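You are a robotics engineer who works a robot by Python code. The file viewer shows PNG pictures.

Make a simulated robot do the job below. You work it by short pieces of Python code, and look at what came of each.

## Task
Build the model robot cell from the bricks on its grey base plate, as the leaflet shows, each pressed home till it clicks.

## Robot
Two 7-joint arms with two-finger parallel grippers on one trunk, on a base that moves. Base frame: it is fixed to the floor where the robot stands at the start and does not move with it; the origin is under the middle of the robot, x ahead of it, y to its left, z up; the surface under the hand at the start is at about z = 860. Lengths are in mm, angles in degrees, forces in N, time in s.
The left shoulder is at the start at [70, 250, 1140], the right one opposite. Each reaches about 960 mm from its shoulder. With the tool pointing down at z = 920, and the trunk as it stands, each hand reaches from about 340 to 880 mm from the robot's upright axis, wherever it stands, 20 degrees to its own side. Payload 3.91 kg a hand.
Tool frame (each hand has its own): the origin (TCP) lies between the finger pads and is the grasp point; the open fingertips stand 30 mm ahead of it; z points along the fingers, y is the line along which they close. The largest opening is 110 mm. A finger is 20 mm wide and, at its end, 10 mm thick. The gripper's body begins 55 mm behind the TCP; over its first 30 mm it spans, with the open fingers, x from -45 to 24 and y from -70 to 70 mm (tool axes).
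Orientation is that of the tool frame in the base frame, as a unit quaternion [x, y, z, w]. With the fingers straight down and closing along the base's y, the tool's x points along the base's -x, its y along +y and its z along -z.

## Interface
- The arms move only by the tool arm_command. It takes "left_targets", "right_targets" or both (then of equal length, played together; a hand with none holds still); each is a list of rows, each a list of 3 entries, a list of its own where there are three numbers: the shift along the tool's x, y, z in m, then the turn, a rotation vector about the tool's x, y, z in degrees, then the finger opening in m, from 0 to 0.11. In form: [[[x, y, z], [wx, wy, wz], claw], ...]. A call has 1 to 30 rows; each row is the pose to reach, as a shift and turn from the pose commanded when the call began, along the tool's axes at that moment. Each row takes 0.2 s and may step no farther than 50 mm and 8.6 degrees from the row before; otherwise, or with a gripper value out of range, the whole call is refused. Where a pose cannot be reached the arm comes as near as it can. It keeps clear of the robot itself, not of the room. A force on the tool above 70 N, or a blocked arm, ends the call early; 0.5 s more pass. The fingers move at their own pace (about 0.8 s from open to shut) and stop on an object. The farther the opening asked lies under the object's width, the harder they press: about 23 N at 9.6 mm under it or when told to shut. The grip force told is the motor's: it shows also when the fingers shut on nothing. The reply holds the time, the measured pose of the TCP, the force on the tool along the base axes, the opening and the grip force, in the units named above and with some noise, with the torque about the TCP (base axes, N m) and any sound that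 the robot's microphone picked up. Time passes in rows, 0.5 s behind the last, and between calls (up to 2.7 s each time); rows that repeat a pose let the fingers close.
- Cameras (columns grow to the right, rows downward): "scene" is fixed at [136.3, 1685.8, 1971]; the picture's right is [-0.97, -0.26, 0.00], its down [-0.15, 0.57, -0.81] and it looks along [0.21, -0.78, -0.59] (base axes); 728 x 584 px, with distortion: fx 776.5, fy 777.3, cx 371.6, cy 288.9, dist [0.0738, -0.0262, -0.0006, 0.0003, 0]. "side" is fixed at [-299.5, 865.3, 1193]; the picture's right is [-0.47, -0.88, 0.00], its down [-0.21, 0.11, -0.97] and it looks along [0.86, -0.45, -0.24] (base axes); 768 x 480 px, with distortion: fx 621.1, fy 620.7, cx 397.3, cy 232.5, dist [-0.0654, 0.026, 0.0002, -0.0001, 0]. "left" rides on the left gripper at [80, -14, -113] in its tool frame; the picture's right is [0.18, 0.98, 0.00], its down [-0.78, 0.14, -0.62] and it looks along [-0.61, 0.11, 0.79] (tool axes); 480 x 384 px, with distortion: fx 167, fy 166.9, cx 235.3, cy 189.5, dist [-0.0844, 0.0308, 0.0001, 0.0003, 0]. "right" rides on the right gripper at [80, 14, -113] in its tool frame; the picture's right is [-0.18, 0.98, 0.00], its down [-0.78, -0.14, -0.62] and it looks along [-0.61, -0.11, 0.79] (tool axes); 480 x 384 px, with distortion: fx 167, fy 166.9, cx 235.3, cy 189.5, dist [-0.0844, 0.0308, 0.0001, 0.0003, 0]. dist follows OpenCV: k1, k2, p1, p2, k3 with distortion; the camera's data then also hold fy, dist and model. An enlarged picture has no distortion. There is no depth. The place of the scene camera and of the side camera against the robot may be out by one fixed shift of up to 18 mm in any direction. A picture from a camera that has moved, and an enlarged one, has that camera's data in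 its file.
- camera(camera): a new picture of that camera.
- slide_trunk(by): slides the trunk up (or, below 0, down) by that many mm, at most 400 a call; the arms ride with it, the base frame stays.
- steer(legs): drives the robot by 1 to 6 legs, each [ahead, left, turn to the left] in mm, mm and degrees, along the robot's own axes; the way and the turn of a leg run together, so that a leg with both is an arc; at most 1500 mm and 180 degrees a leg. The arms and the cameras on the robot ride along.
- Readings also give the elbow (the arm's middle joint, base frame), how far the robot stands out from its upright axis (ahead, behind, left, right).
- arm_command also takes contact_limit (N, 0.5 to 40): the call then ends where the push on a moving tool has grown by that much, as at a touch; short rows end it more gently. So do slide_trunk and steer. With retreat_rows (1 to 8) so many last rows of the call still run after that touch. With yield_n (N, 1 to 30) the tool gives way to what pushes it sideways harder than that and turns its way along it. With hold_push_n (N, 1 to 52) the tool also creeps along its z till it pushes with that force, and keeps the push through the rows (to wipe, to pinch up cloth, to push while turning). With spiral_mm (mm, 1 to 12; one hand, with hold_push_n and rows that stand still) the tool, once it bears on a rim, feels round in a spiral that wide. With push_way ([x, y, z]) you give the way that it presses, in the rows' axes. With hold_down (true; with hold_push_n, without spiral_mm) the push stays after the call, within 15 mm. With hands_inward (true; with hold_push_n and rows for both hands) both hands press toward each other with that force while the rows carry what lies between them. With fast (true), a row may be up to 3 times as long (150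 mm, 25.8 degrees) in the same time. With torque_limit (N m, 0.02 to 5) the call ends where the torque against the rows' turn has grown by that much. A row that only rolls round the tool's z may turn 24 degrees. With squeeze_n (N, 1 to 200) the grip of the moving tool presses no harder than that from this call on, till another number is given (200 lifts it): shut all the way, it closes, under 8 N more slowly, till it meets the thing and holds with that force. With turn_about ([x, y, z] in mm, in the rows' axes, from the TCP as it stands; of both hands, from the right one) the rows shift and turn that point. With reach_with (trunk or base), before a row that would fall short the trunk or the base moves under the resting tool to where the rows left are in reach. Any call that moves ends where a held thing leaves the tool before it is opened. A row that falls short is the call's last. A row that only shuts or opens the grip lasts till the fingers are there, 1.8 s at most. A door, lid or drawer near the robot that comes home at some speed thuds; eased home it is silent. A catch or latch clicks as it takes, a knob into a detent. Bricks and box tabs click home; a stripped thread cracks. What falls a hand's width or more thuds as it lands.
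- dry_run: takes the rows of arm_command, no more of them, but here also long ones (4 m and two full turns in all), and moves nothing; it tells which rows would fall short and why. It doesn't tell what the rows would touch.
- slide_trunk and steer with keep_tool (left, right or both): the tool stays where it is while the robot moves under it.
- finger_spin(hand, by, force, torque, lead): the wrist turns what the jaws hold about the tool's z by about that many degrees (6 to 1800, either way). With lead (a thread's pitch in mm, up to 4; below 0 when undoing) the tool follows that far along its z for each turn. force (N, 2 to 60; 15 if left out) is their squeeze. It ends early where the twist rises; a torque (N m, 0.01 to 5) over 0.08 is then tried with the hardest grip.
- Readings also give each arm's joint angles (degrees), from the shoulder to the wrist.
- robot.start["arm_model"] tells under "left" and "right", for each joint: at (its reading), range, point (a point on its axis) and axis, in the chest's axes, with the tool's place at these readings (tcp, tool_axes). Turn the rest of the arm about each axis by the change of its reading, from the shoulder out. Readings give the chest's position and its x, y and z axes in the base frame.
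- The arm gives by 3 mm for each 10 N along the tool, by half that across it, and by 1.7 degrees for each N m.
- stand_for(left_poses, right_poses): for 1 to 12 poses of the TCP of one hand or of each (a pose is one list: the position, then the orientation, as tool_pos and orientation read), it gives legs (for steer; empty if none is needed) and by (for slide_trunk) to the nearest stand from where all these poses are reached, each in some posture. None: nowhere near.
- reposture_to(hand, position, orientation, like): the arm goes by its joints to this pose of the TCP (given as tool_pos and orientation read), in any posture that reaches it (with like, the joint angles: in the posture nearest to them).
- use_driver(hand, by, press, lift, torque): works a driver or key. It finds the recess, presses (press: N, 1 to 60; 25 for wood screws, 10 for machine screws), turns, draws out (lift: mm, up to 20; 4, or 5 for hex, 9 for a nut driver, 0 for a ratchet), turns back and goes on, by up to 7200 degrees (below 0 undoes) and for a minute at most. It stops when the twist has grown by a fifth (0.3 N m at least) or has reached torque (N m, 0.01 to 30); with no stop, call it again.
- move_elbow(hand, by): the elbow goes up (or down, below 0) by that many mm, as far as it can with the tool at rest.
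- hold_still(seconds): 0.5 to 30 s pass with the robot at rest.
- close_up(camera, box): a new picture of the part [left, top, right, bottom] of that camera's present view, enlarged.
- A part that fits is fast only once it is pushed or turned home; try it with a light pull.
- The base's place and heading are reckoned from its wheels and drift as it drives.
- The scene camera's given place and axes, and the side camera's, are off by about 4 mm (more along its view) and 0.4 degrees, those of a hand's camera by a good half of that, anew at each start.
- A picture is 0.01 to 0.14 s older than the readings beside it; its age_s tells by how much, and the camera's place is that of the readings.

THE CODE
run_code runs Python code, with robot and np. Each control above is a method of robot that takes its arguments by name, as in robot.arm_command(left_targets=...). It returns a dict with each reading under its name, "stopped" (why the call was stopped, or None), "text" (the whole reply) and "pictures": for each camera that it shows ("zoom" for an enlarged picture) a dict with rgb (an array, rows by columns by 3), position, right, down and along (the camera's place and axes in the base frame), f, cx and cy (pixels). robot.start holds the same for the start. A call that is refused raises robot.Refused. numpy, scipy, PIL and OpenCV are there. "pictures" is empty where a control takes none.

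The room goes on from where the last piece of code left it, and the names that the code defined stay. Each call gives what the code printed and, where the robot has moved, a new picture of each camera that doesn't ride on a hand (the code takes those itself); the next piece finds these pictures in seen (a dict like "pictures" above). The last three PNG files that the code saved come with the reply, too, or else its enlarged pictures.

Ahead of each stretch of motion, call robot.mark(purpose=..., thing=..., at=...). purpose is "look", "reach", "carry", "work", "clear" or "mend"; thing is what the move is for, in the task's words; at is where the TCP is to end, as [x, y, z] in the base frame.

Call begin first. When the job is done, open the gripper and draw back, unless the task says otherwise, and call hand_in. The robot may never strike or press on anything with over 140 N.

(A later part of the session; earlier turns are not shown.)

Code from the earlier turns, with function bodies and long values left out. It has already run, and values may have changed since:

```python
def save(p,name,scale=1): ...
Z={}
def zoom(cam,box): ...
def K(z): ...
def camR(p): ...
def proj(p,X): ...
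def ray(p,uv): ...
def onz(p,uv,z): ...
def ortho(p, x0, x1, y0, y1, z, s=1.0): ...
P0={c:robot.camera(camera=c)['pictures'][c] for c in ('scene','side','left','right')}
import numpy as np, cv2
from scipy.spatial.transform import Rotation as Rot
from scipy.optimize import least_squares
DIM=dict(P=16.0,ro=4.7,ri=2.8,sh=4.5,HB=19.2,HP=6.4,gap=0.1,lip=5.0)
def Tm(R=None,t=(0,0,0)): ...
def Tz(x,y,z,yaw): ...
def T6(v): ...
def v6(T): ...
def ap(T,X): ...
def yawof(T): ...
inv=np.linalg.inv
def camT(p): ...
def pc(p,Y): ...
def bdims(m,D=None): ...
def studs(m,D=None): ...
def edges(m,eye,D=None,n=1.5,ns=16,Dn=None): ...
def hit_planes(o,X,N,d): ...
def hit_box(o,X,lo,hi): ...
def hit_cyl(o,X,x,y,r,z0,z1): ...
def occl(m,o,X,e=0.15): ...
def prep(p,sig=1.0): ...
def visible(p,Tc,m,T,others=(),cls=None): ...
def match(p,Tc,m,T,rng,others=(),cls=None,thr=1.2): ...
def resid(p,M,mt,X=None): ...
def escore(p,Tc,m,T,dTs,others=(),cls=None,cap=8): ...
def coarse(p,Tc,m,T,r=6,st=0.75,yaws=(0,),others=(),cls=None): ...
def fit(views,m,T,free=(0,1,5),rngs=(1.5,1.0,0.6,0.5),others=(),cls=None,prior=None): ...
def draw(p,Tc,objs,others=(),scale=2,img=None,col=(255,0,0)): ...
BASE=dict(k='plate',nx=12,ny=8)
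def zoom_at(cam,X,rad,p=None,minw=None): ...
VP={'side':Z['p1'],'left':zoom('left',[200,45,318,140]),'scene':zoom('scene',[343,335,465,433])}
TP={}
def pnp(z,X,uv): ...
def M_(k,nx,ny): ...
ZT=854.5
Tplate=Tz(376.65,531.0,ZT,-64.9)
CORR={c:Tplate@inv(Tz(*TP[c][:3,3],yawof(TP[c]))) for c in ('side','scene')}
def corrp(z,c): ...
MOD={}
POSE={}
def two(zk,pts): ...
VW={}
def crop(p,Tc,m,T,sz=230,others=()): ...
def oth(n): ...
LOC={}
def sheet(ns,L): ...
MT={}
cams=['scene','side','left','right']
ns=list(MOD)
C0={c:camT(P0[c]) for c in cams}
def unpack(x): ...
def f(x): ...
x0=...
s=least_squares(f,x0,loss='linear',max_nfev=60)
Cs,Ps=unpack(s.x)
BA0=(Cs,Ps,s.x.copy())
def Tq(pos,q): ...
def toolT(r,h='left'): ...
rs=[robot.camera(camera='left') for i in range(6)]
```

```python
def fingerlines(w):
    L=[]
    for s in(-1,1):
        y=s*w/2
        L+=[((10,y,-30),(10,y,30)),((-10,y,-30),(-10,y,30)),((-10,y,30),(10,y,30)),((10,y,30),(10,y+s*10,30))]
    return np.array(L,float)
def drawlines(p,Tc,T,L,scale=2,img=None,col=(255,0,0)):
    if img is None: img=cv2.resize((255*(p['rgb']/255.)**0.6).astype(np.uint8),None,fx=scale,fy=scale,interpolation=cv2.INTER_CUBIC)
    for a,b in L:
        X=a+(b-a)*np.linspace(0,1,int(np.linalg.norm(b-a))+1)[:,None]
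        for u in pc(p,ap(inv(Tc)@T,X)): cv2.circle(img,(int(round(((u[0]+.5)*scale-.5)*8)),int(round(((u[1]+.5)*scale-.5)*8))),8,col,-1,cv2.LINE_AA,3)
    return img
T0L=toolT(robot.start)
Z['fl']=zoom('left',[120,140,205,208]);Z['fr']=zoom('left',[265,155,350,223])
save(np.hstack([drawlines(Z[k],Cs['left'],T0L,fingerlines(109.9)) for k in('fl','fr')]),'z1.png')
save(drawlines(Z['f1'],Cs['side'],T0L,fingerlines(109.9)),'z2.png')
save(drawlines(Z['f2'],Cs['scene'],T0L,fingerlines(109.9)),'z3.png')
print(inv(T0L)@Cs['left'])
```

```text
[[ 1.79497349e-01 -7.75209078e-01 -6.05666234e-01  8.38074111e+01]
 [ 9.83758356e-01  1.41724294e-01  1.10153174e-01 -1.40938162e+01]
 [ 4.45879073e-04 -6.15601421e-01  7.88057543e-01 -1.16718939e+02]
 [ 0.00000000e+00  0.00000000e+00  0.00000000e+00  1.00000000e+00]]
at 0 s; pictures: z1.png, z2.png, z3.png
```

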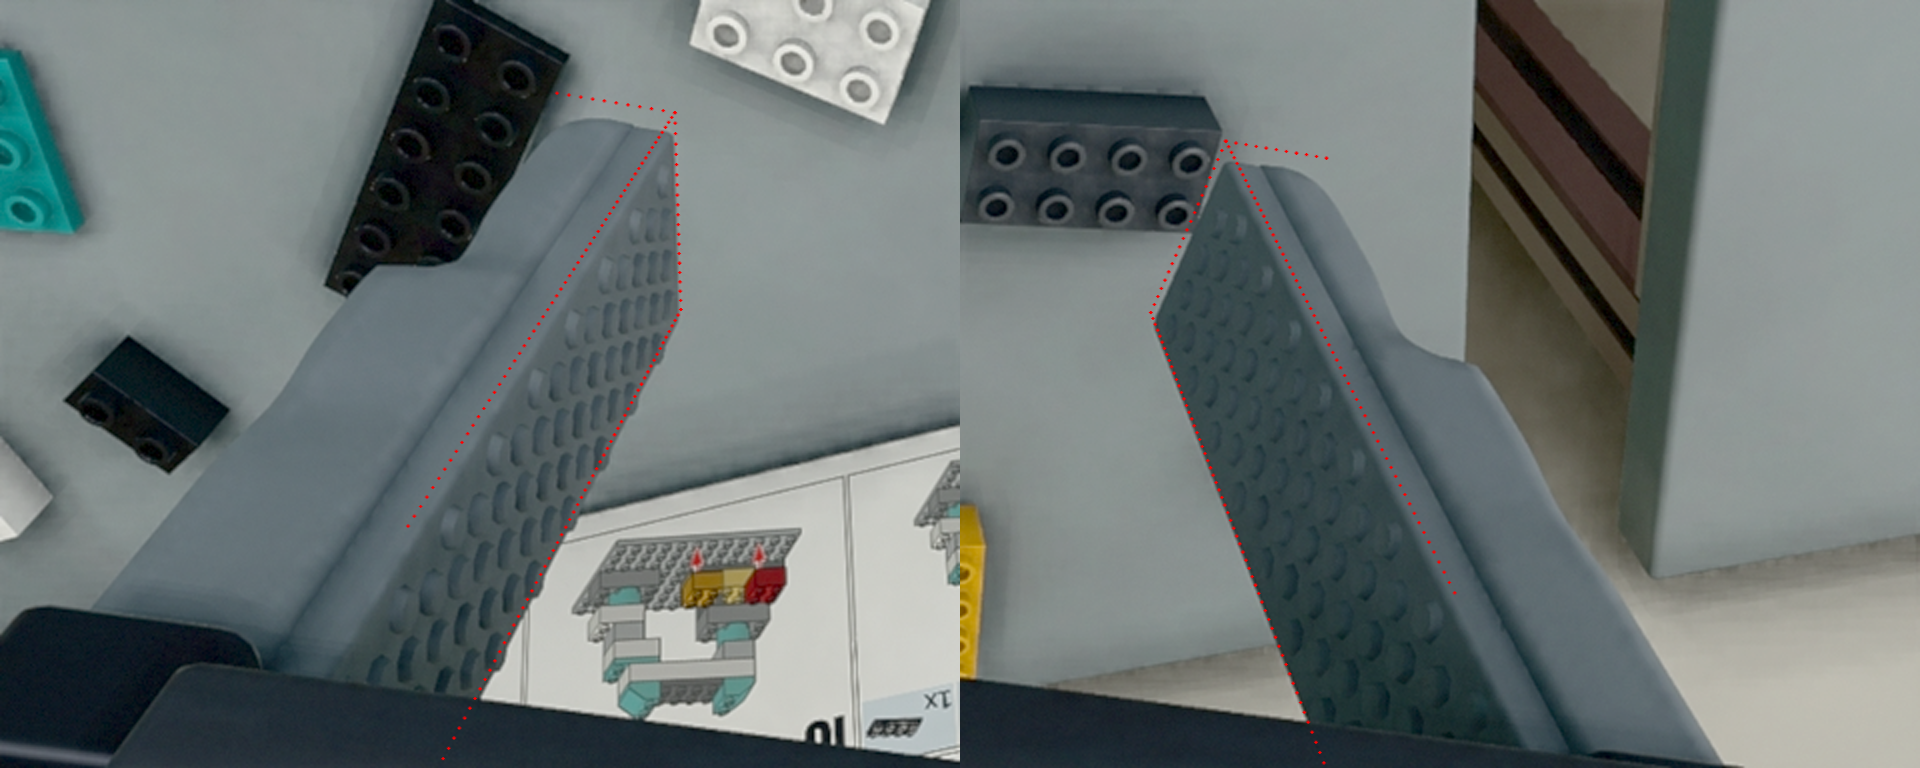

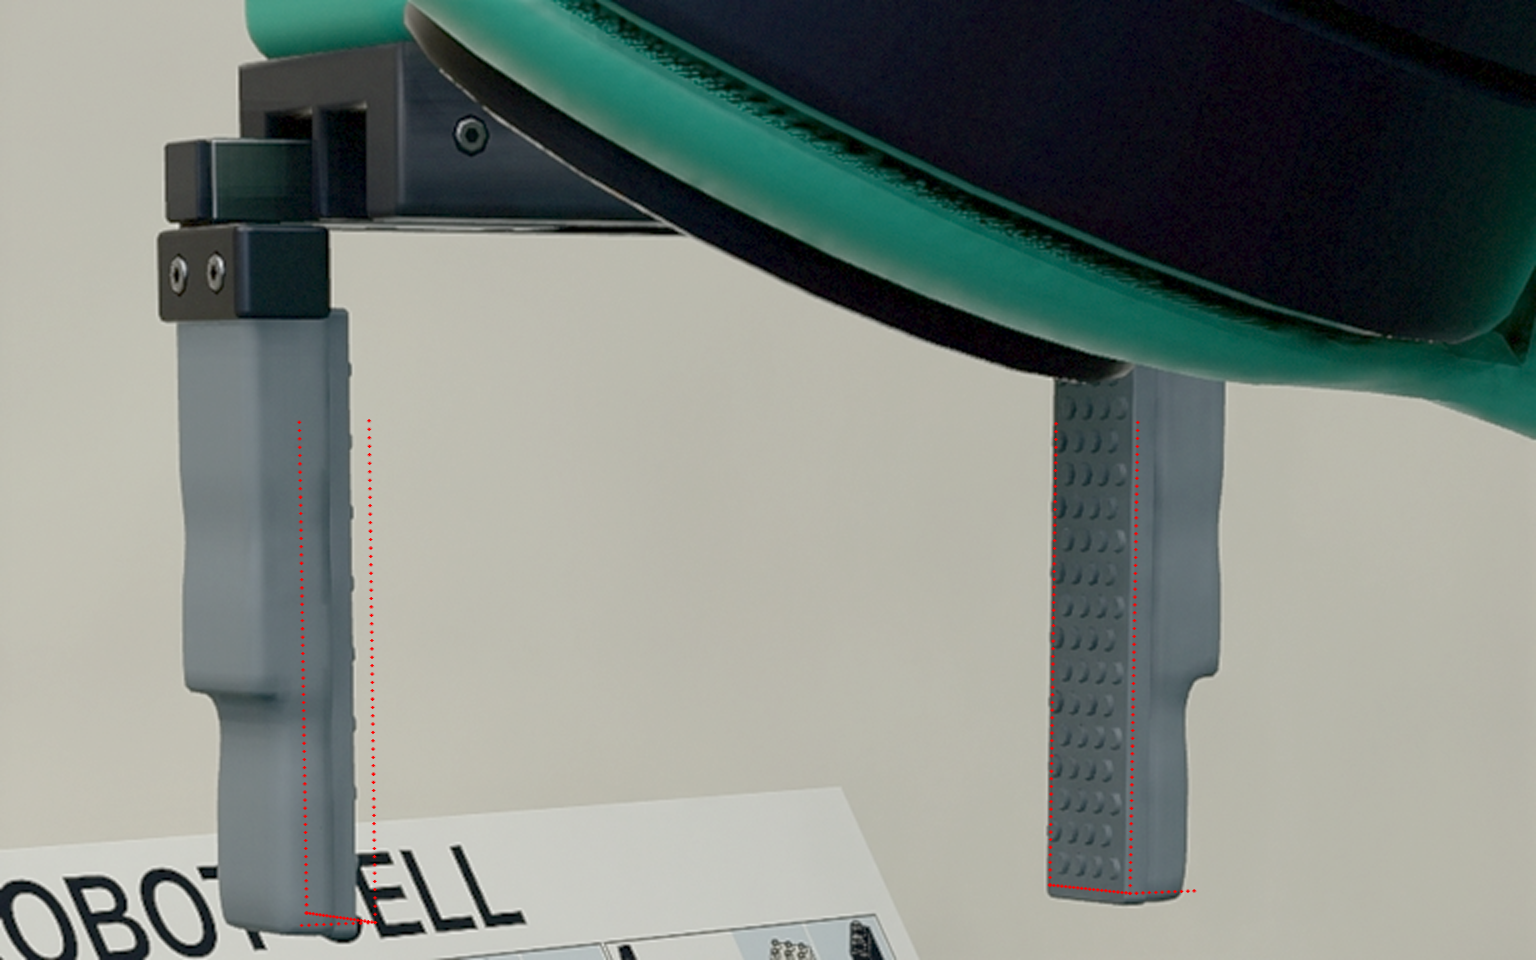

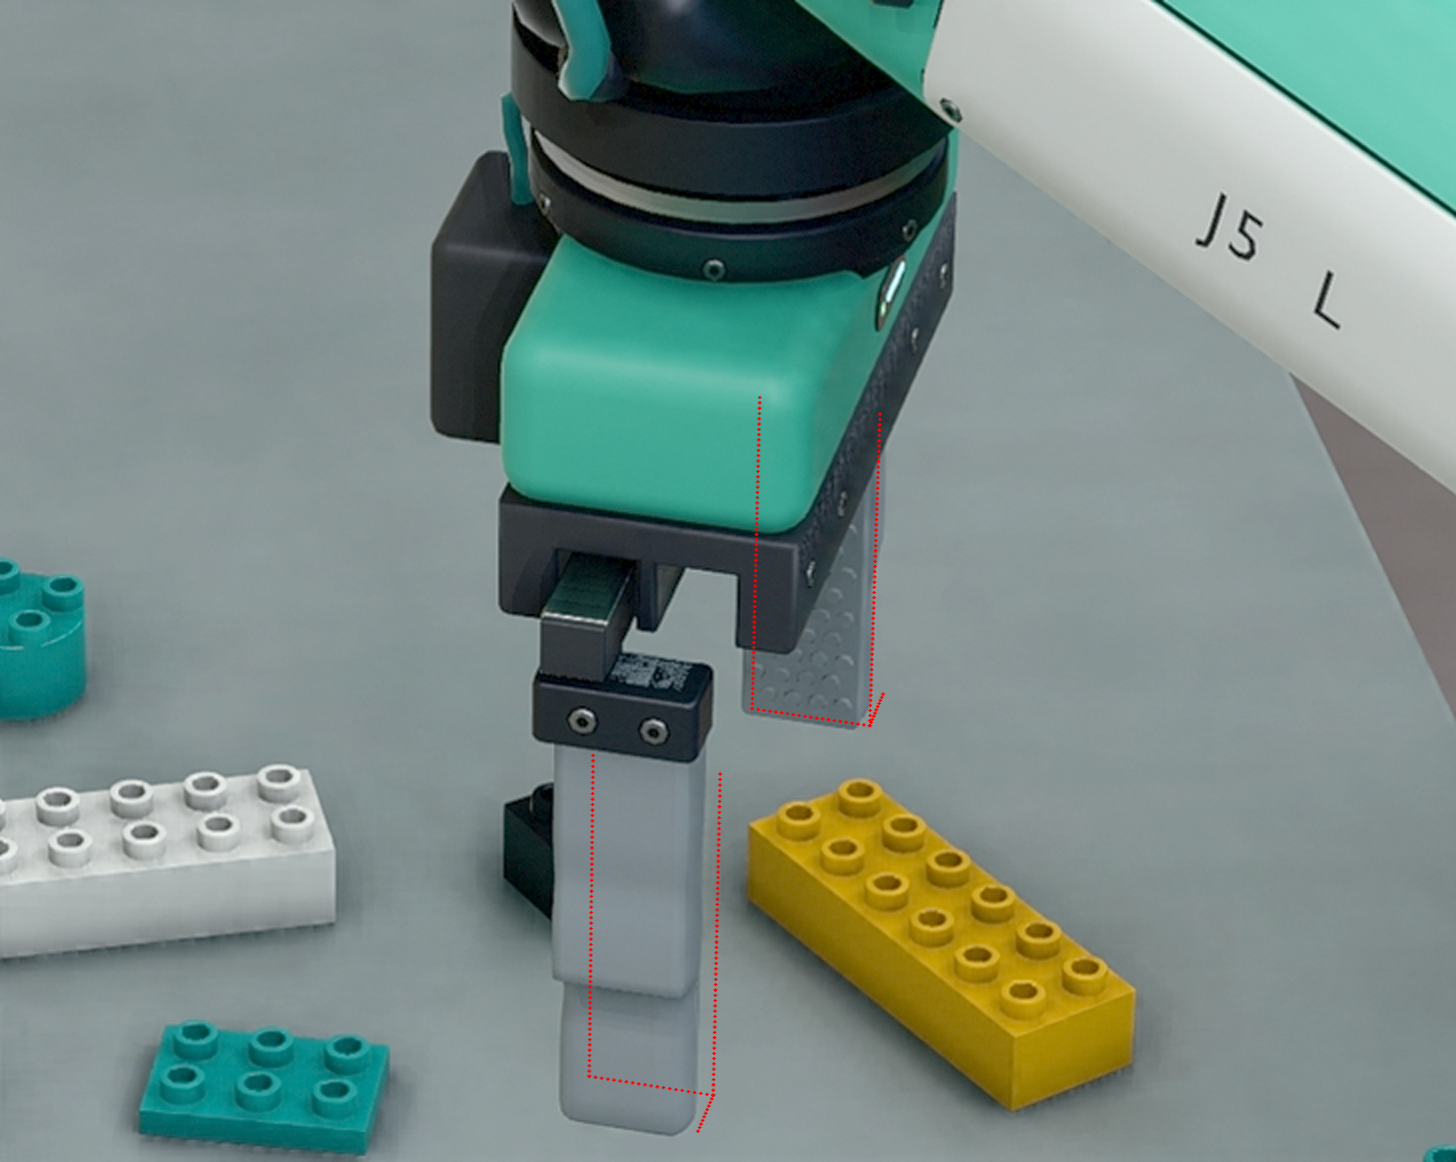

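```python
ZT=857.8
dzz=ZT-BA0[2][24]
for n in MOD: POSE[n]=Tm(None,(0,0,dzz))@BA0[1][n]
CAM={c:Tm(None,(0,0,dzz))@BA0[0][c] for c in ('scene','side')}
AM=robot.start['arm_model']
def chestT(r): return Tm(Rot.from_matrix(np.array(r['chest axes']).T).as_matrix(),r['chest position'])
def fk(q,h='left',full=False):
    a=AM[h];T=np.eye(4);pts=[];axs=[]
    for i in range(7):
        p=np.array(a['point'][i]);ax=np.array(a['axis'][i]);ax=ax/np.linalg.norm(ax)
        pts.append(ap(T,p));axs.append(T[:3,:3]@ax)
        R=cv2.Rodrigues(ax*np.radians(q[i]-a['at'][i]))[0];T=T@Tm(R,p-R@p)
    Tt=T@Tm(Rot.from_matrix(np.array(a['tool_axes']).T).as_matrix(),a['tcp'])
    return (Tt,np.array(pts),np.array(axs)) if full else Tt
CH=chestT(robot.start)
print((CH@fk(robot.start['left_joint angles'])).round(3))
def ik(Tg,q0,CH,h='left',it=60,center=0.3):
    q=np.array(q0,float);rg=np.array(AM[h]['range']);Tg=inv(CH)@Tg;mid=rg.mean(1);half=(rg[:,1]-rg[:,0])/2
    for k in range(it):
        T,pts,axs=fk(q,h,True)
        e=np.r_[(Tg[:3,3]-T[:3,3])/300,cv2.Rodrigues(Tg[:3,:3]@T[:3,:3].T)[0].ravel()]
        J=np.vstack([np.cross(axs,T[:3,3]-pts).T/300,axs.T])
        Jp=J.T@inv(J@J.T+1e-4*np.eye(6));u=(q-mid)/half
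        dq=Jp@e-(center*(np.eye(7)-Jp@J)@(u**7) if k<it-8 else 0)
        dq*=min(1,0.3/(np.abs(dq).max()+1e-9));q=np.clip(q+np.degrees(dq),rg[:,0],rg[:,1])
    T=fk(q,h);return q,np.linalg.norm(Tg[:3,3]-T[:3,3])+np.degrees(np.linalg.norm(cv2.Rodrigues(Tg[:3,:3]@T[:3,:3].T)[0])),np.min(np.minimum(q-rg[:,0],rg[:,1]-q))
RD=np.diag([1.,-1,-1])
def down(x,y,z,yaw):
    """tool down, its x axis heading yaw"""
    return Tz(x,y,z,yaw)@Tm(RD)
q0=robot.start['left_joint angles']
for dz in (0,80):
  print('trunk',dz);C=Tm(None,(0,0,dz))@CH
  for n in list(MOD):
    out=[]
    q,e,mg=ik(down(*POSE[n][:2,3],893,150),q0,C)
    print(n,q.round(0),round(e,1),round(mg))
```

```text
[[-1.000000e+00 -1.000000e-03  4.000000e-03  4.013940e+02]
 [-1.000000e-03  1.000000e+00  2.000000e-03  4.841970e+02]
 [-4.000000e-03  2.000000e-03 -1.000000e+00  1.172346e+03]
 [ 0.000000e+00  0.000000e+00  0.000000e+00  1.000000e+00]]
trunk 0
yel24 [-66. 139.  25.  39. 143. -69. -50.] 119.1 0
red [-61. 130.  24.  69. 126. -61. -32.] 0.0 5
darkA [-46. 116.  15.  82. 116. -61. -31.] 0.0 20
greyA [-66. 129.  22.  39. 142. -69. -59.] 74.4 0
whiteA [-45. 126.  21. 114. 104. -54.  10.] 0.0 21
greyB [-31. 115.  10. 135.  89. -58.  24.] 0.0 9
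whiteB [-40. 123.  17. 144.  83. -54.  43.] 7.2 0
darkB [ -44.   67.   39.  144.   75. -100.   10.] 21.6 0
bp24 [ -55.   44.   62.  142.   73. -107.  -20.] 0.0 2
tealsq [-66. 147.  56.  71. 116. -65.  19.] 278.2 0
roundA [-66. 147.  58.  83. 110. -64.  29.] 222.7 0
white28 [-66. 147.  53.  90. 110. -62.  26.] 114.7 0
tealp [-66. 147.  49. 103. 105. -59.  30.] 10.0 0
yel26 [-66. 147.  56. 122.  95. -61.  58.] 44.1 0
roundB [-59. 144.  43. 144.  82. -55.  71.] 15.3 0
bp26 [-57. 139.  35. 106. 108. -54.  17.] 0.0 8
slopeA [-43. 119.  16.  97. 110. -58. -14.] 0.0 23
slopeB [-52. 135.  32. 123.  99. -52.  31.] 0.0 12
b12A [-66. 147.  47.  89. 112. -60.  17.] 43.3 0
b12B [-66. 147.  56. 109. 101. -61.  45.] 79.0 0
base [-37.  73.  37. 120.  78. -96. -10.] 0.0 19
trunk 80
yel24 [-66. 140.  21.  40. 150. -62. -52.] 196.2 0
red [-66. 134.  20.  66. 134. -51. -36.] 38.9 0
darkA [-58. 120.  14.  78. 122. -50. -34.] 0.0 8
greyA [-66. 130.  17.  39. 151. -62. -62.] 162.6 0
whiteA [-56. 131.  18. 111.  99. -42.  14.] 0.0 10
greyB [ 26.  77. -46. 131.  68. -83.  20.] 0.0 13
whiteB [ 36.  73. -61. 140.  63. -86.  35.] 0.0 4
darkB [-43.  63.  22. 142.  60. -92.   7.] 0.0 2
bp24 [ -52.   38.   48.  138.   59. -101.  -26.] 0.0 6
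tealsq [-66. 147.  51.  72. 115. -56.  20.] 321.6 0
roundA [-66. 147.  52.  84. 109. -55.  31.] 269.4 0
white28 [-66. 147.  47.  89. 108. -52.  27.] 170.9 0
tealp [-66. 147.  42. 101. 102. -49.  32.] 76.3 0
yel26 [-66. 147.  48. 120.  86. -51.  63.] 104.8 0
roundB [-66. 147.  36. 141.  65. -49.  81.] 31.4 0
bp26 [-66. 143.  31. 103. 104. -45.  20.] 0.0 0
slopeA [-55. 124.  13.  94. 113. -45. -15.] 0.0 11
slopeB [-62. 140.  28. 119.  90. -43.  37.] 0.0 4
b12A [-66. 147.  41.  88. 112. -50.  17.] 109.0 0
b12B [-66. 147.  49. 107.  96. -52.  48.] 136.5 0
base [-34.  71.  23. 117.  71. -87. -11.] 0.0 27
at 0 s; pictures: none, as the robot has not moved
```

```python
seeds=[[60,45,-60,100,80,-100,0],[20,70,-20,120,80,-95,0],[100,20,-80,80,80,-100,0],[-30,70,30,120,80,-95,0],[120,50,-90,100,90,-70,0]]
def gik(Tg,C,h='left'):
    sol=[ik(Tg,s,C,h,it=50) for s in seeds]
    ok=[s for s in sol if s[1]<0.5]
    return max(ok,key=lambda s:s[2]) if ok else min(sol,key=lambda s:s[1])
for dz in (0,60):
  print('trunk',dz);C=Tm(None,(0,0,dz))@CH
  for n in list(MOD):
    q,e,mg=gik(down(*POSE[n][:2,3],893,150),C)
    print(n,q.round(0),round(e,1),round(mg),ap(C,fk(q,full=True)[1][3]).round(0))
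```

```text
trunk 0
yel24 [ 85.  48. -90.  34.  91. -85. -43.] 0.0 30 [ 354.  533. 1115.]
red [ 86.  63. -92.  69.  90. -83. -24.] 0.0 32 [ 268.  598. 1125.]
darkA [ 84.  78. -91.  82.  90. -83. -26.] 0.0 32 [ 174.  637. 1130.]
greyA [ 84.  59. -89.  38.  92. -85. -52.] 0.0 30 [ 292.  583. 1117.]
whiteA [ 81.  72. -88. 114.  84. -85.  13.] 0.0 30 [ 213.  624. 1118.]
greyB [-32. 115.  10. 135.  89. -59.  24.] 0.0 9 [ 177.  612. 1276.]
whiteB [ 53.  76. -64. 144.  77. -91.  37.] 5.8 0 [ 169.  634. 1079.]
darkB [ -44.   67.   39.  144.   75. -100.   10.] 21.6 0 [ -20.  623. 1026.]
bp24 [ -55.   44.   62.  142.   73. -107.  -20.] 0.0 2 [-148.  543.  978.]
tealsq [ 87.  10. -95.  55.  91. -84.  15.] 0.0 31 [ 468.  299. 1121.]
roundA [ 89.  16. -97.  75.  91. -83.  29.] 0.0 32 [ 461.  342. 1131.]
white28 [ 89.  29. -98.  87.  90. -82.  28.] 0.0 33 [ 430.  428. 1134.]
tealp [ 90.  41. -98. 103.  88. -82.  33.] 0.0 33 [ 386.  497. 1136.]
yel26 [  91.   35. -101.  122.   85.  -81.   57.] 0.0 22 [ 410.  464. 1143.]
roundB [ 84.  51. -97. 144.  78. -87.  65.] 12.7 0 [ 337.  548. 1110.]
bp26 [ 88.  55. -96. 106.  87. -83.  21.] 0.0 32 [ 315.  568. 1131.]
slopeA [ 84.  77. -92.  97.  88. -83.  -9.] 0.0 32 [ 182.  635. 1130.]
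slopeB [ 78.  61. -86. 123.  82. -88.  32.] 0.0 21 [ 279.  590. 1099.]
b12A [ 89.  38. -97.  89.  89. -82.  21.] 0.0 33 [ 398.  481. 1133.]
b12B [  91.   31. -100.  108.   88.  -81.   46.] 0.0 34 [ 423.  442. 1141.]
base [ 11. 109. -35. 120.  95. -61.  -8.] 0.0 24 [  65.  633. 1260.]
trunk 60
yel24 [ 73.  44. -69.  30.  76. -85. -46.] 0.0 28 [ 360.  516. 1123.]
red [ 78.  62. -90.  67.  89. -78. -25.] 0.0 37 [ 273.  593. 1159.]
darkA [ 76.  76. -90.  79.  89. -76. -27.] 0.0 39 [ 182.  634. 1173.]
greyA [ 75.  57. -81.  34.  89. -81. -54.] 0.0 32 [ 300.  573. 1142.]
whiteA [ 71.  70. -86. 112.  79. -80.  13.] 0.0 32 [ 217.  620. 1154.]
greyB [ 25.  78. -42. 132.  70. -86.  20.] 0.0 12 [ 126.  638. 1117.]
whiteB [ 36.  73. -58. 142.  66. -89.  35.] 0.0 2 [ 158.  628. 1100.]
darkB [-43.  64.  26. 144.  63. -94.   8.] 0.0 0 [ -31.  614. 1068.]
bp24 [ -53.   40.   51.  139.   62. -103.  -25.] 0.0 5 [-158.  517. 1010.]
tealsq [ 80.   9. -90.  52.  83. -83.  14.] 0.0 32 [ 463.  292. 1133.]
roundA [ 82.  15. -96.  72.  85. -80.  28.] 0.0 35 [ 458.  337. 1148.]
white28 [ 82.  29. -96.  85.  84. -80.  28.] 0.0 35 [ 429.  424. 1152.]
tealp [ 82.  40. -97. 101.  81. -79.  32.] 0.0 36 [ 386.  493. 1154.]
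yel26 [ 77.  35. -95. 120.  75. -84.  56.] 0.0 24 [ 400.  465. 1125.]
roundB [ 69.  51. -95. 143.  65. -88.  63.] 0.0 1 [ 320.  548. 1104.]
bp26 [ 80.  54. -95. 104.  81. -79.  21.] 0.0 36 [ 316.  563. 1156.]
slopeA [ 76.  75. -91.  95.  85. -76. -10.] 0.0 39 [ 189.  632. 1172.]
slopeB [ 63.  59. -78. 120.  73. -87.  30.] 0.0 24 [ 270.  584. 1106.]
b12A [ 82.  37. -95.  87.  84. -79.  20.] 0.0 36 [ 398.  477. 1153.]
b12B [ 83.  31. -99. 106.  80. -80.  46.] 0.0 35 [ 421.  439. 1153.]
base [-35.  72.  27. 118.  72. -89. -11.] 0.0 26 [  18.  633. 1095.]
at 0 s; pictures: none, as the robot has not moved
```

```python
Tplate=POSE['base']
for n in MOD: print(n,ap(inv(Tplate),POSE[n][:3,3])[:2].round(0),round((yawof(POSE[n])-yawof(Tplate)+180)%360-180),end='; ')
print()
# table edges and leaflet in the plate frame
def cam_as(c,p): 
    T=CAM[c];q=dict(p);q.update(position=T[:3,3],right=T[:3,0],down=T[:3,1],along=T[:3,2]);return q
print('table',ap(inv(Tplate),onz(cam_as('scene',P0['scene']),[[538,415],[202,460],[401,124],[203,137]],ZT)).round(0))
zz=dict(position=0,f=1561.2,cx=440.4,cy=322.3);zz=cam_as('side',zz)
bl=onz(zz,[[316,463],[636,336]],ZT+3);print('leaflet bottom',ap(inv(Tplate),bl).round(0))
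def tri(ps,uvs):
    A=np.zeros((3,3));b=np.zeros(3)
    for p,uv in zip(ps,uvs):
        d=ray(p,uv)[0];d/=np.linalg.norm(d);Mx=np.eye(3)-np.outer(d,d);A+=Mx;b+=Mx@p['position']
    return np.linalg.solve(A,b)
print('leaflet top',ap(inv(Tplate),[tri([zz,cam_as('scene',P0['scene'])],[[138,47],[229,265]]),tri([zz,cam_as('scene',P0['scene'])],[[493,21],[221.5,165.5]])]).round(0))
print('foot',ap(inv(Tplate),onz(cam_as('scene',P0['scene']),[[222,369],[217,260]],ZT)).round(0))
def swivel_best(Tg,C):
    q,e,mg=ik(Tg,[85,45,-92,100,85,-80,0],C,it=45,center=0.15);return q,e,mg
test=['greyA','bp24','darkB','whiteB','roundB','roundA','yel26']
for sx,sy,hd,dz in [(110,-420,12,70),(110,-420,20,70),(110,-420,25,70),(80,-425,20,60),(140,-420,20,70)]:
    sh=ap(Tplate,[sx,sy,0]);Rb=Tz(0,0,0,hd);o=sh[:2]-ap(Rb,[71,250,0])[:2]
    C=Tz(o[0],o[1],dz,hd)@Tm(None,(4.4,0,1141));print(sx,sy,hd,dz,'axis',o.round(0),ap(inv(Tplate),[*o,0]).round(0))
    for n,X in [(n,[*POSE[n][:2,3],893]) for n in test]+[('p0',ap(Tplate,[-72,0,60])),('p1',ap(Tplate,[64,0,42])),('p2',ap(Tplate,[-48,0,200]))]:
        q,e,mg=swivel_best(down(*X,150+hd),C);print('  ',n,q.round(0),round(e,1),round(mg))
```

```text
yel24 [ 46. 347.] -101; red [ 68. 257.] -56; darkA [-21. 195.] 162; greyA [-80. 316.] 157; whiteA [181.  51.] 140; greyB [150. -67.] -177; whiteB [ 191. -136.] 171; darkB [  75. -148.] -140; bp24 [ -44. -167.] -174; tealsq [590. 130.] -171; roundA [570.  59.] 144; white28 [479.  69.] -89; tealp [401.  30.] -109; yel26 [ 421. -118.] -156; roundB [ 298. -197.] 132; bp26 [294.  68.] -139; slopeA [ 73. 141.] -21; slopeB [274. -20.] -106; b12A [406. 108.] 24; b12B [464. -47.] 111; base [0. 0.] 0; 
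table [[-124. -249.    0.]
 [-128.  408.    0.]
 [1272. -263.    0.]
 [1277.  402.    0.]]
leaflet bottom [[127. 181.   3.]
 [544. 182.   3.]]
leaflet top [[119. 324. 265.]
 [536. 329. 266.]]
foot [[120. 366.   0.]
 [540. 370.   0.]]
110 -420 12 70 axis [23. -6.] [ 337. -546. -858.]
   greyA [ 79.  31. -85.   7.  90. -80. -54.] 1.2 5
   bp24 [ 64. 103. -95. 136.  72. -65.   7.] 0.0 8
   darkB [ 67.  83. -94. 140.  67. -75.  29.] 0.0 4
   whiteB [ 72.  61. -97. 137.  68. -81.  48.] 0.0 7
   roundB [  75.   38. -102.  138.   67.  -84.   71.] 0.0 6
   roundA [ 80.   0. -94.  64.  83. -82.  34.] 0.0 23
   yel26 [  80.   22. -100.  114.   76.  -82.   64.] 0.0 30
   p0 [ 74.  88. -90. 111.  84. -75.  -6.] 0.0 33
   p1 [ 74.  74. -92. 116.  79. -77.  14.] 0.0 28
   p2 [ 91.  88. -86. 114.  92. -95.  -3.] 0.0 20
110 -420 20 70 axis [59. -5.] [ 353. -513. -858.]
   greyA [ 79.  24. -85.  10.  88. -81. -44.] 1.4 8
   bp24 [ 65.  97. -94. 136.  71. -69.  13.] 0.0 8
   darkB [ 68.  76. -95. 140.  67. -78.  36.] 0.0 4
   whiteB [ 74.  54. -99. 137.  68. -83.  55.] 0.0 7
   roundB [  76.   31. -104.  138.   67.  -85.   79.] 0.0 6
   roundA [ 79.  -7. -95.  64.  82. -82.  42.] 0.0 16
   yel26 [  80.   14. -101.  114.   75.  -82.   72.] 0.0 30
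   p0 [ 76.  80. -91. 111.  83. -77.   1.] 0.0 33
   p1 [ 76.  66. -93. 116.  78. -78.  22.] 0.0 28
   p2 [ 95.  80. -90. 114.  93. -94.   5.] 0.0 21
110 -420 25 70 axis [82. -3.] [ 360. -491. -858.]
   greyA [ 80.  17. -85.   5.  87. -80. -42.] 0.7 3
   bp24 [ 66.  92. -93. 136.  70. -71.  17.] 0.0 8
   darkB [ 69.  72. -95. 140.  67. -79.  41.] 0.0 4
   whiteB [  74.   49. -100.  137.   67.  -83.   60.] 0.0 7
   roundB [  77.   26. -105.  138.   66.  -85.   84.] 0.0 6
   roundA [ 78. -12. -95.  64.  81. -83.  47.] 0.0 11
   yel26 [  80.   10. -101.  114.   75.  -82.   77.] 0.0 30
   p0 [ 77.  76. -91. 111.  82. -78.   6.] 0.0 33
   p1 [ 77.  61. -94. 116.  77. -79.  27.] 0.0 28
   p2 [ 97.  75. -92. 114.  93. -93.  10.] 0.0 22
80 -425 20 60 axis [42. 20.] [ 323. -518. -858.]
   greyA [ 80.  25. -86.  16.  88. -81. -39.] 0.0 14
   bp24 [ 67.  93. -93. 138.  71. -72.  19.] 0.0 6
   darkB [ 71.  71. -95. 140.  68. -80.  42.] 0.0 4
   whiteB [ 77.  48. -99. 135.  70. -83.  59.] 0.0 9
   roundB [  79.   26. -104.  135.   70.  -84.   81.] 0.0 9
   roundA [ 79. -12. -94.  56.  82. -83.  40.] 0.0 11
   yel26 [  81.   10. -100.  110.   78.  -82.   72.] 0.0 33
   p0 [ 78.  78. -91. 112.  83. -79.   6.] 0.0 32
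   p1 [ 78.  62. -94. 116.  79. -80.  26.] 0.0 28
   p2 [ 98.  76. -92. 115.  94. -94.   9.] 0.0 21
140 -420 20 70 axis [ 72. -33.] [ 383. -513. -858.]
   greyA [ 79.  31. -88.  19.  90. -80. -42.] 14.7 17
   bp24 [ 66. 100. -94. 134.  73. -67.   7.] 0.0 10
   darkB [ 67.  81. -94. 139.  68. -76.  30.] 0.0 5
   whiteB [ 72.  59. -97. 138.  67. -82.  51.] 0.0 6
   roundB [  75.   37. -104.  140.   65.  -85.   76.] 0.0 4
   roundA [ 79.  -3. -95.  70.  82. -82.  43.] 0.0 20
   yel26 [  79.   19. -101.  118.   74.  -82.   71.] 0.0 26
   p0 [ 75.  83. -90. 108.  84. -77.  -3.] 0.0 36
   p1 [ 75.  70. -92. 116.  78. -78.  17.] 0.0 28
   p2 [ 94.  82. -89. 112.  93. -94.   0.] 0.0 21
at 0 s; pictures: none, as the robot has not moved
```

```python
def rows_from(T0,Ts,claws):
    out=[]
    for T,c in zip(Ts,claws):
        D=inv(T0)@T;out.append([[float(a) for a in D[:3,3]/1000],[float(a) for a in Rot.from_matrix(D[:3,:3]).as_rotvec(degrees=True)],float(c)/1000])
    return out
def pdown(x,y,z,psi,tilt=0):
    """TCP pose from plate-frame place (z above the table), heading psi of the tool's x; tilt leans the hand toward its +x"""
    return POSE['base']@down(x,y,z,psi)@Tm(Rot.from_euler('y',-tilt,degrees=True).as_matrix())
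def prel(n): 
    T=inv(POSE['base'])@POSE[n];return T[0,3],T[1,3],yawof(T)
Mv=Tz(42,20,60,20)@Tm(None,(0.8,-2.3,0))
def fut(T): return inv(Mv)@T
seq=[pdown(294,68,100,221),pdown(294,68,37,221),pdown(200,30,120,200),pdown(-48,0,44,180),pdown(0,-70,110,200),pdown(75,-148,80,220),pdown(75,-148,36,220),pdown(75,-148,80,220),pdown(64,0,44,180),pdown(250,-60,120,190),pdown(421,-118,36,204),pdown(250,-60,120,190),pdown(-48,0,50,180),pdown(130,-100,130,200),pdown(298,-197,80,222),pdown(298,-197,36,222)]
r=robot.dry_run(left_targets=rows_from(T0L,[fut(T) for T in seq],[50]*len(seq)));print(r['text']);print(r.keys())
seq=[pdown(294,68,100,221),pdown(570,59,36,144),pdown(250,0,200,180),pdown(-48,0,200,180),pdown(-80,316,90,157),pdown(-80,316,36,157),pdown(-48,0,200,180),pdown(-44,-167,150,186),pdown(-44,-167,31,186),pdown(0,0,200,180)]
r=robot.dry_run(left_targets=rows_from(T0L,[fut(T) for T in seq],[50]*len(seq)));print(r['text'])
T0R=toolT(robot.start,'right')
r=robot.dry_run(right_targets=rows_from(T0R,[fut(pdown(760,-20,370,265))],[110]));print(r['text'])
```

```text
left hand would fall short: row 1, 2, 3, 10, 11, 12, 15, 16 (row 1: joint 1, 2 at its end (1 is at the shoulder); short by 86.0 mm and 7.0 degrees; another posture of the arm reaches the last pose; with reach_with the robot looks for a place from which the rows are in reach)
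dict_keys(['stopped', 'text', 'left hand would fall short', 'pictures'])
left hand would fall short: row 1, 2, 3, 5, 6, 7 (row 1: joint 1, 2 at its end (1 is at the shoulder); short by 86.0 mm and 7.0 degrees; another posture of the arm reaches the last pose; with reach_with the robot looks for a place from which the rows are in reach)
every row is in reach
at 0 s; pictures: scene, side
```

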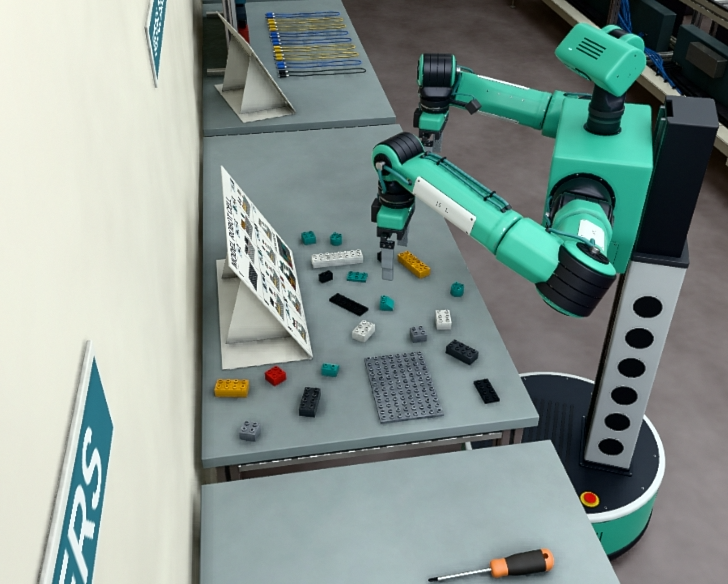

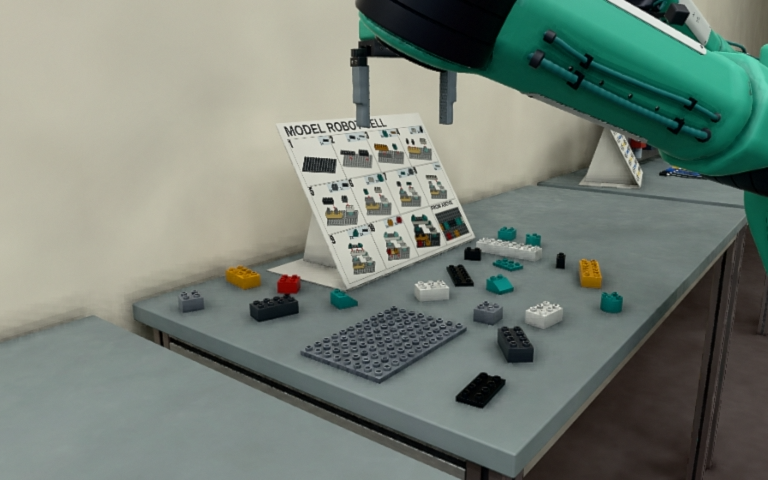

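```python
LOG=[]
def show(r,h='left'):
    T=toolT(r,h);P=inv(POSE['base'])@T
    print('t',r['t'],'stopped',r['stopped'],'| plate xyz',P[:3,3].round(2),'psi',round(yawof(P)%360,2),'zaxis',P[:3,2].round(4),'| F',r[h+'_ft_force'],'M',r[h+'_ft_torque'],'w',r[h+'_grip_width'],r[h+'_grasp_force'],'| q',r[h+'_joint angles'],'elbow',ap(inv(POSE['base']),r[h+'_elbow']).round(0),'chest',r['chest position'])
    extra=[k for k in r if k not in robot.start and k not in('pictures','text')]
    for k in extra: print('   ',k,':',r[k])
def ease(n,a=0.3):
    t=np.linspace(0,1,2001);v=np.minimum(1,np.minimum(t/a,(1-t)/a));v=np.sin(v*np.pi/2)**1+0.02;s=np.cumsum(v);s=(s-s[0])/(s[-1]-s[0])
    return np.interp(np.arange(1,n+1)/n,t,s)
from scipy.spatial.transform import Slerp
def line(T0,T1,n):
    s=ease(n);sl=Slerp([0,1],Rot.from_matrix([T0[:3,:3],T1[:3,:3]]))
    return [Tm(sl(a).as_matrix(),T0[:3,3]+(T1[:3,3]-T0[:3,3])*a) for a in np.clip(s,0,1)]
robot.mark(purpose='reach',thing='black 2x6 plate',at=[560.6,294.5,960])
r=robot.steer(legs=[[45,10,20]]);print(r['text'])
r=robot.slide_trunk(by=60);print(r['text']);LAST=r
```

```text
t: 1.6
left_tool_pos: [252.9, 613.4, 1169.3]
left_orientation: [-0.178, 0.984, 0.0, -0.001]
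left_ft_force: [-0.2, 0.4, 1.2]
left_ft_torque: [0.01, -0.01, 0.03]
left_grip_width: 109.9
left_grasp_force: 0.0
left_joint angles: [6.7, 106.6, 16.8, 112.8, 115.0, -104.2, 27.4]
left_elbow: [-107.3, 638.8, 1258.6]
right_tool_pos: [414.4, 220.5, 1166.3]
right_orientation: [-0.177, 0.984, -0.001, 0.0]
right_ft_force: [-0.4, -0.7, 0.3]
right_ft_torque: [0.04, -0.01, 0.01]
right_grip_width: 110.3
right_grasp_force: 0.1
right_joint angles: [96.9, 5.4, -62.9, 102.6, -76.2, 115.2, -78.0]
right_elbow: [573.5, -71.8, 1194.6]
trunk travel left (down, up): [-575.0, 365.0]
robot x, y, heading: [38.4, 18.6, 20.4]
stands out: [536.0, 290.0, 714.0, 342.0]
chest position: [45.7, 20.3, 1138.7]
chest axes: [[0.9371, 0.349, -0.0027], [-0.349, 0.9371, -0.0012], [0.0021, 0.0021, 1.0]]
t: 2.9
left_tool_pos: [252.6, 616.6, 1225.7]
left_orientation: [-0.178, 0.984, -0.001, 0.0]
left_ft_force: [0.1, 1.1, 0.2]
left_ft_torque: [0.0, -0.01, 0.02]
left_grip_width: 109.9
left_grasp_force: 0.0
left_joint angles: [6.6, 106.6, 16.8, 112.6, 115.0, -104.2, 27.3]
left_elbow: [-107.8, 637.7, 1322.4]
right_tool_pos: [415.3, 223.8, 1227.5]
right_orientation: [-0.177, 0.984, -0.001, -0.001]
right_ft_force: [0.5, 0.0, 0.0]
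right_ft_torque: [0.0, 0.02, 0.01]
right_grip_width: 110.3
right_grasp_force: 0.1
right_joint angles: [96.9, 5.3, -62.8, 102.5, -76.2, 115.2, -78.0]
right_elbow: [574.3, -71.1, 1255.3]
trunk travel left (down, up): [-635.0, 305.0]
robot x, y, heading: [38.4, 18.5, 20.4]
stands out: [537.0, 290.0, 715.0, 340.0]
chest position: [46.3, 21.5, 1199.3]
chest axes: [[0.9374, 0.3482, -0.0032], [-0.3482, 0.9374, -0.0022], [0.0023, 0.0031, 1.0]]
at 3 s; pictures: scene, side
```

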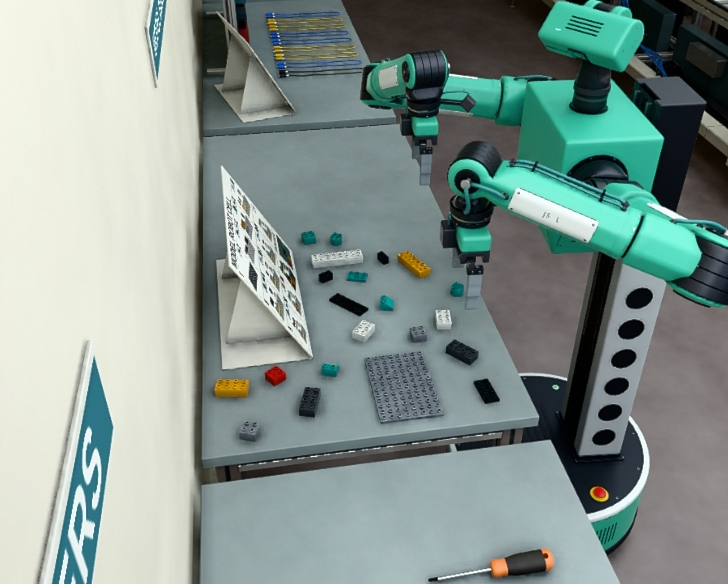

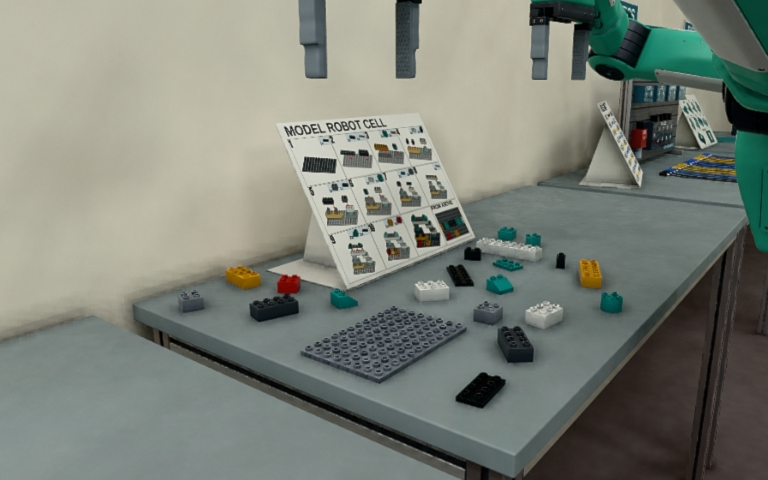

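```python
def withT(p,T):
    q={k:v for k,v in p.items() if k!='_g'};q.update(position=T[:3,3].copy(),right=T[:3,0].copy(),down=T[:3,1].copy(),along=T[:3,2].copy());return q
def grip_boxes(w):
    B=[]
    for s in(-1,1):
        ys=sorted([s*(w/2-0.8),s*(w/2+11)]);B.append(dict(k='box',lo=(-11,ys[0],4),hi=(11,ys[1],30.8)))
        ys=sorted([s*(w/2-0.8),s*(w/2+16)]);B.append(dict(k='box',lo=(-12,ys[0],-56),hi=(12,ys[1],5)))
    B.append(dict(k='box',lo=(-26,-75,-100),hi=(26,75,-52)))
    return B
def tile(cam,p,Tc,X,minw=None,pad=1.15):
    uv=proj(withT(p,Tc),X);Hh,Ww=p['rgb'].shape[:2]
    lo=np.clip(uv.min(0),0,[Ww,Hh]);hi=np.clip(uv.max(0),0,[Ww,Hh]);c=(lo+hi)/2
    w=max((hi[0]-lo[0])*pad+6,((hi[1]-lo[1])*pad+6)*Ww/Hh,minw or Ww/6);w=min(w,Ww-1);h=w*Hh/Ww
    x0=np.clip(c[0]-w/2,0,Ww-w);y0=np.clip(c[1]-h/2,0,Hh-h)
    return zoom(cam,[x0,y0,x0+w,y0+h])
def corners(m,T):
    a,b,h=bdims(m);return ap(T,[[x,y,z] for x in(-a,a) for y in(-b,b) for z in(0,h+4.5)])
def rob(r,c=0.7): return np.sign(r)*np.sqrt(np.log1p((r/c)**2))*c
def fitcam(items,Tc,occ,rngs=(2.5,1.5,0.8,0.6),maxn=500):
    """items: [(picture,name)]"""
    for rg in rngs:
        ms=[]
        for p,n in items:
            mt=match(p,Tc,MOD[n],POSE[n],rg,oth(n)+occ)
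            if mt is None or len(mt['X'])<10: continue
            if len(mt['X'])>maxn:
                k=np.linspace(0,len(mt['X'])-1,maxn).astype(int);mt={a:(b[k] if a!='nvis' else b) for a,b in mt.items()}
            ms.append((p,n,mt))
        def f(x):
            Ci=inv(Tc@T6(x));return rob(np.concatenate([resid(p,Ci@POSE[n],mt) for p,n,mt in ms]))
        s=least_squares(f,np.zeros(6));Tc=Tc@T6(s.x)
    info={}
    for p,n,mt in ms: info.setdefault(n,[]).append((len(mt['X']),round(float(np.sqrt(np.mean(rob(resid(p,inv(Tc)@POSE[n],mt))**2))),2)))
    return Tc,info
def inview(p,Tc,n,occ):
    m=MOD[n];X=corners(m,POSE[n]);uv=proj(withT(p,Tc),X);Hh,Ww=p['rgb'].shape[:2]
    Y=ap(inv(Tc),X);ok=(uv[:,0]>0)&(uv[:,0]<Ww)&(uv[:,1]>0)&(uv[:,1]<Hh)&(np.abs(Y[:,:2]).max(1)<1.8*Y[:,2])
    for m2,T2 in occ:
        Ti=inv(T2);ok&=~occl(m2,ap(Ti,Tc[:3,3]),ap(Ti,X))
    return ok.mean()
HE={'left':inv(T0L)@Cs['left']@T6([0,0,1,0,0,0]),'right':inv(T0R)@Cs['right']}
def locate(cam,Tguess=None,w=110,nmax=7,names=None,search=8):
    p=robot.camera(camera=cam)['pictures'][cam];Tc=camT(p) if Tguess is None else Tguess
    occ=[(b,Tc@inv(HE[cam])) for b in grip_boxes(w)] if cam in HE else []
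    if names is None:
        names=[n for n in MOD if n not in HELD and inview(p,Tc,n,occ)>(0.45 if n=='base' else 0.9)]
        names=sorted(names,key=lambda n:np.linalg.norm(POSE[n][:3,3]-Tc[:3,3])-(300 if n=='base' else 0))[:nmax]
    items=[(tile(cam,p,Tc,corners(MOD[n],POSE[n]),pad=1.3),n) for n in names]
    if search:
        g=np.arange(-search,search+.1,0.8);sh=[np.array([a,b,0]) for a in g for b in g];sc=0
        for z,n in items:
            sc=sc+np.nan_to_num(escore(z,Tc,MOD[n],POSE[n],[Tm(None,d)@POSE[n] for d in sh],occ))
        Tc=Tm(None,-sh[int(np.argmax(sc))])@Tc
    Tc,info=fitcam(items,Tc,occ)
    return Tc,p,items,info
HELD=[]
CAL=[]
for cam in('left','right'):
    Tc,p,items,info=locate(cam);print(cam,info)
    print(' given',camT(p)[:3,3].round(1),'seen',Tc[:3,3].round(1),'diff in cam',v6(inv(camT(p))@Tc).round(2))
    print(' tool->given cam',v6(inv(toolT(LAST,cam))@camT(p)).round(2))
    print(' fk->given cam',v6(inv(chestT(LAST)@fk(LAST[cam+'_joint angles'],cam))@camT(p)).round(2))
    print(' at start: tool->given',v6(inv(toolT(robot.start,cam))@camT(P0[cam])).round(2),' fk->given',v6(inv(chestT(robot.start)@fk(robot.start[cam+'_joint angles'],cam))@camT(P0[cam])).round(2))
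    CAL.append(dict(cam=cam,r=LAST,given=camT(p),seen=Tc))
    save(p,cam+'.png',2)
```

```text
left {'base': [(500, 0.38)], 'bp24': [(435, 0.48)], 'darkB': [(467, 0.41)], 'greyB': [(247, 0.43)], 'whiteB': [(375, 0.4)], 'darkA': [(400, 0.37)], 'whiteA': [(356, 0.37)]}
 given [ 182.7  574.  1340. ] seen [ 182.6  571.2 1346.2] diff in cam [-2.34  2.57 -5.82  0.27  0.08  0.26]
 tool->given cam [  80.43  -15.64 -114.24  -31.45  -26.34   76.68]
 fk->given cam [  76.78  -11.54 -109.94  -31.33  -26.28   76.56]
 at start: tool->given [  82.15  -13.8  -112.97  -31.62  -26.48   76.43]  fk->given [  78.21  -11.81 -109.17  -31.21  -26.21   76.54]
right {'base': [(500, 0.44)], 'roundB': [(227, 0.43)], 'whiteB': [(369, 0.37)], 'slopeB': [(228, 0.48)], 'yel26': [(500, 0.35)], 'greyB': [(254, 0.37)], 'darkB': [(449, 0.43)]}
 given [ 335.8  208.7 1339.6] seen [ 335.   208.  1335.7] diff in cam [-0.59 -3.09  2.51 -0.08 -0.13  0.43]
 tool->given cam [  80.04   13.37 -111.94  -27.59  -33.13   96.13]
 fk->given cam [  76.02   16.6  -110.76  -27.33  -33.09   96.04]
 at start: tool->given [  78.69   15.46 -110.94  -27.54  -33.3    96.27]  fk->given [  76.53   17.34 -109.33  -27.24  -33.14   96.26]
at 3 s; pictures: left.png, right.png
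```

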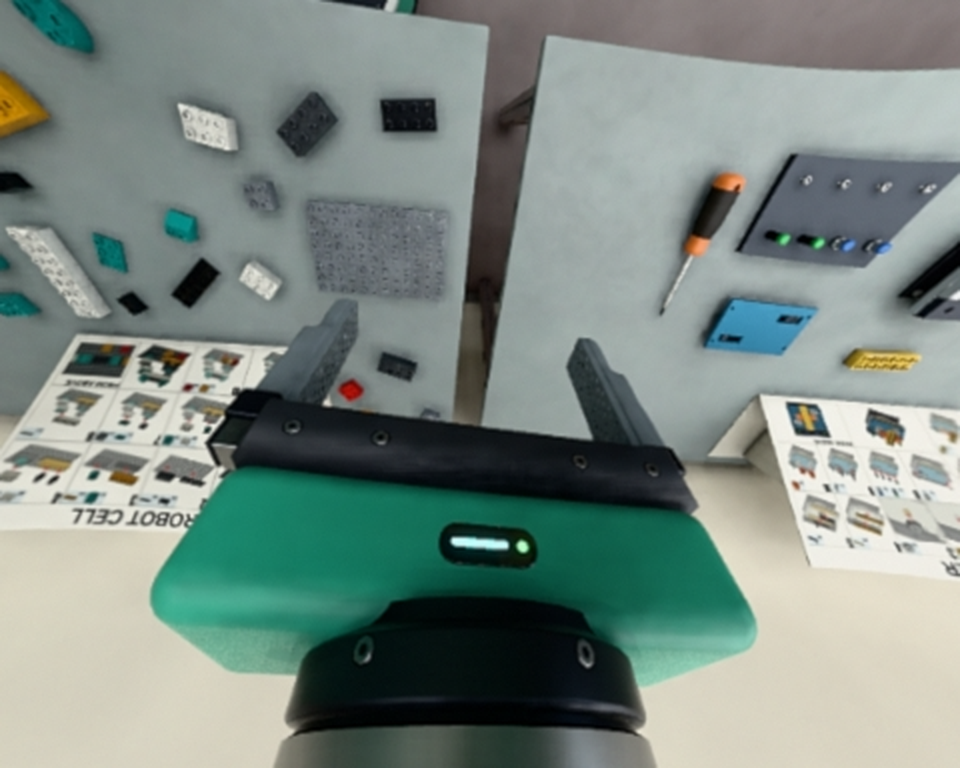

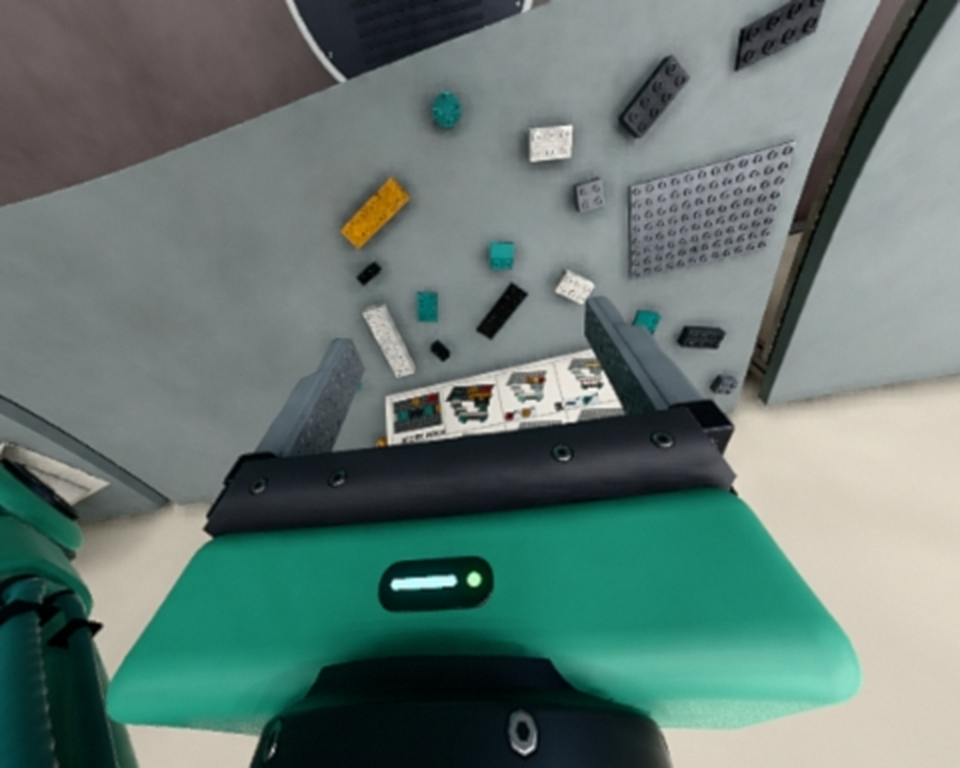

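```python
TR=toolT(LAST,'right');TgR=pdown(740,-30,350,262)
rows=rows_from(TR,line(TR,TgR,14),[110]*14)
print(robot.dry_run(right_targets=rows)['text'])
robot.mark(purpose='look',thing='yellow 2x2 brick behind the leaflet (and room for the left arm)',at=TgR[:3,3].round().tolist())
r=robot.arm_command(right_targets=rows);LAST=r;show(r,'right')
Tc,p,items,info=locate('right');print(info)
print(' given',camT(p)[:3,3].round(1),'seen',Tc[:3,3].round(1),'diff in cam',v6(inv(camT(p))@Tc).round(2))
CAL.append(dict(cam='right',r=LAST,given=camT(p),seen=Tc))
save(p,'right.png',2);pR=p;TcR=Tc
```

```text
every row is in reach
t 6.6 stopped None | plate xyz [741.92 -32.43 350.  ] psi 262.18 zaxis [ 0.0014 -0.0025 -1.    ] | F [-0.6, -0.1, -0.7] M [0.02, 0.0, -0.01] w 110.3 0.0 | q [109.1, 64.0, -83.8, 104.6, -75.4, 110.3, -133.2] elbow [ 944. -317.  410.] chest [45.9, 20.3, 1201.1]
    right joints allow a turn about the tool's z of : [310.0, -40.0]
{'roundA': [(217, 0.43)], 'b12B': [(176, 0.48)], 'white28': [(500, 0.37)], 'tealp': [(326, 0.4)], 'b12A': [(161, 0.73)], 'bp26': [(500, 0.45)]}
 given [ 579.9 -164.1 1320. ] seen [ 579.5 -167.  1316.3] diff in cam [-2.87 -2.84  2.46  0.01 -0.19  0.35]
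at 7 s; pictures: scene, side, right.png
```

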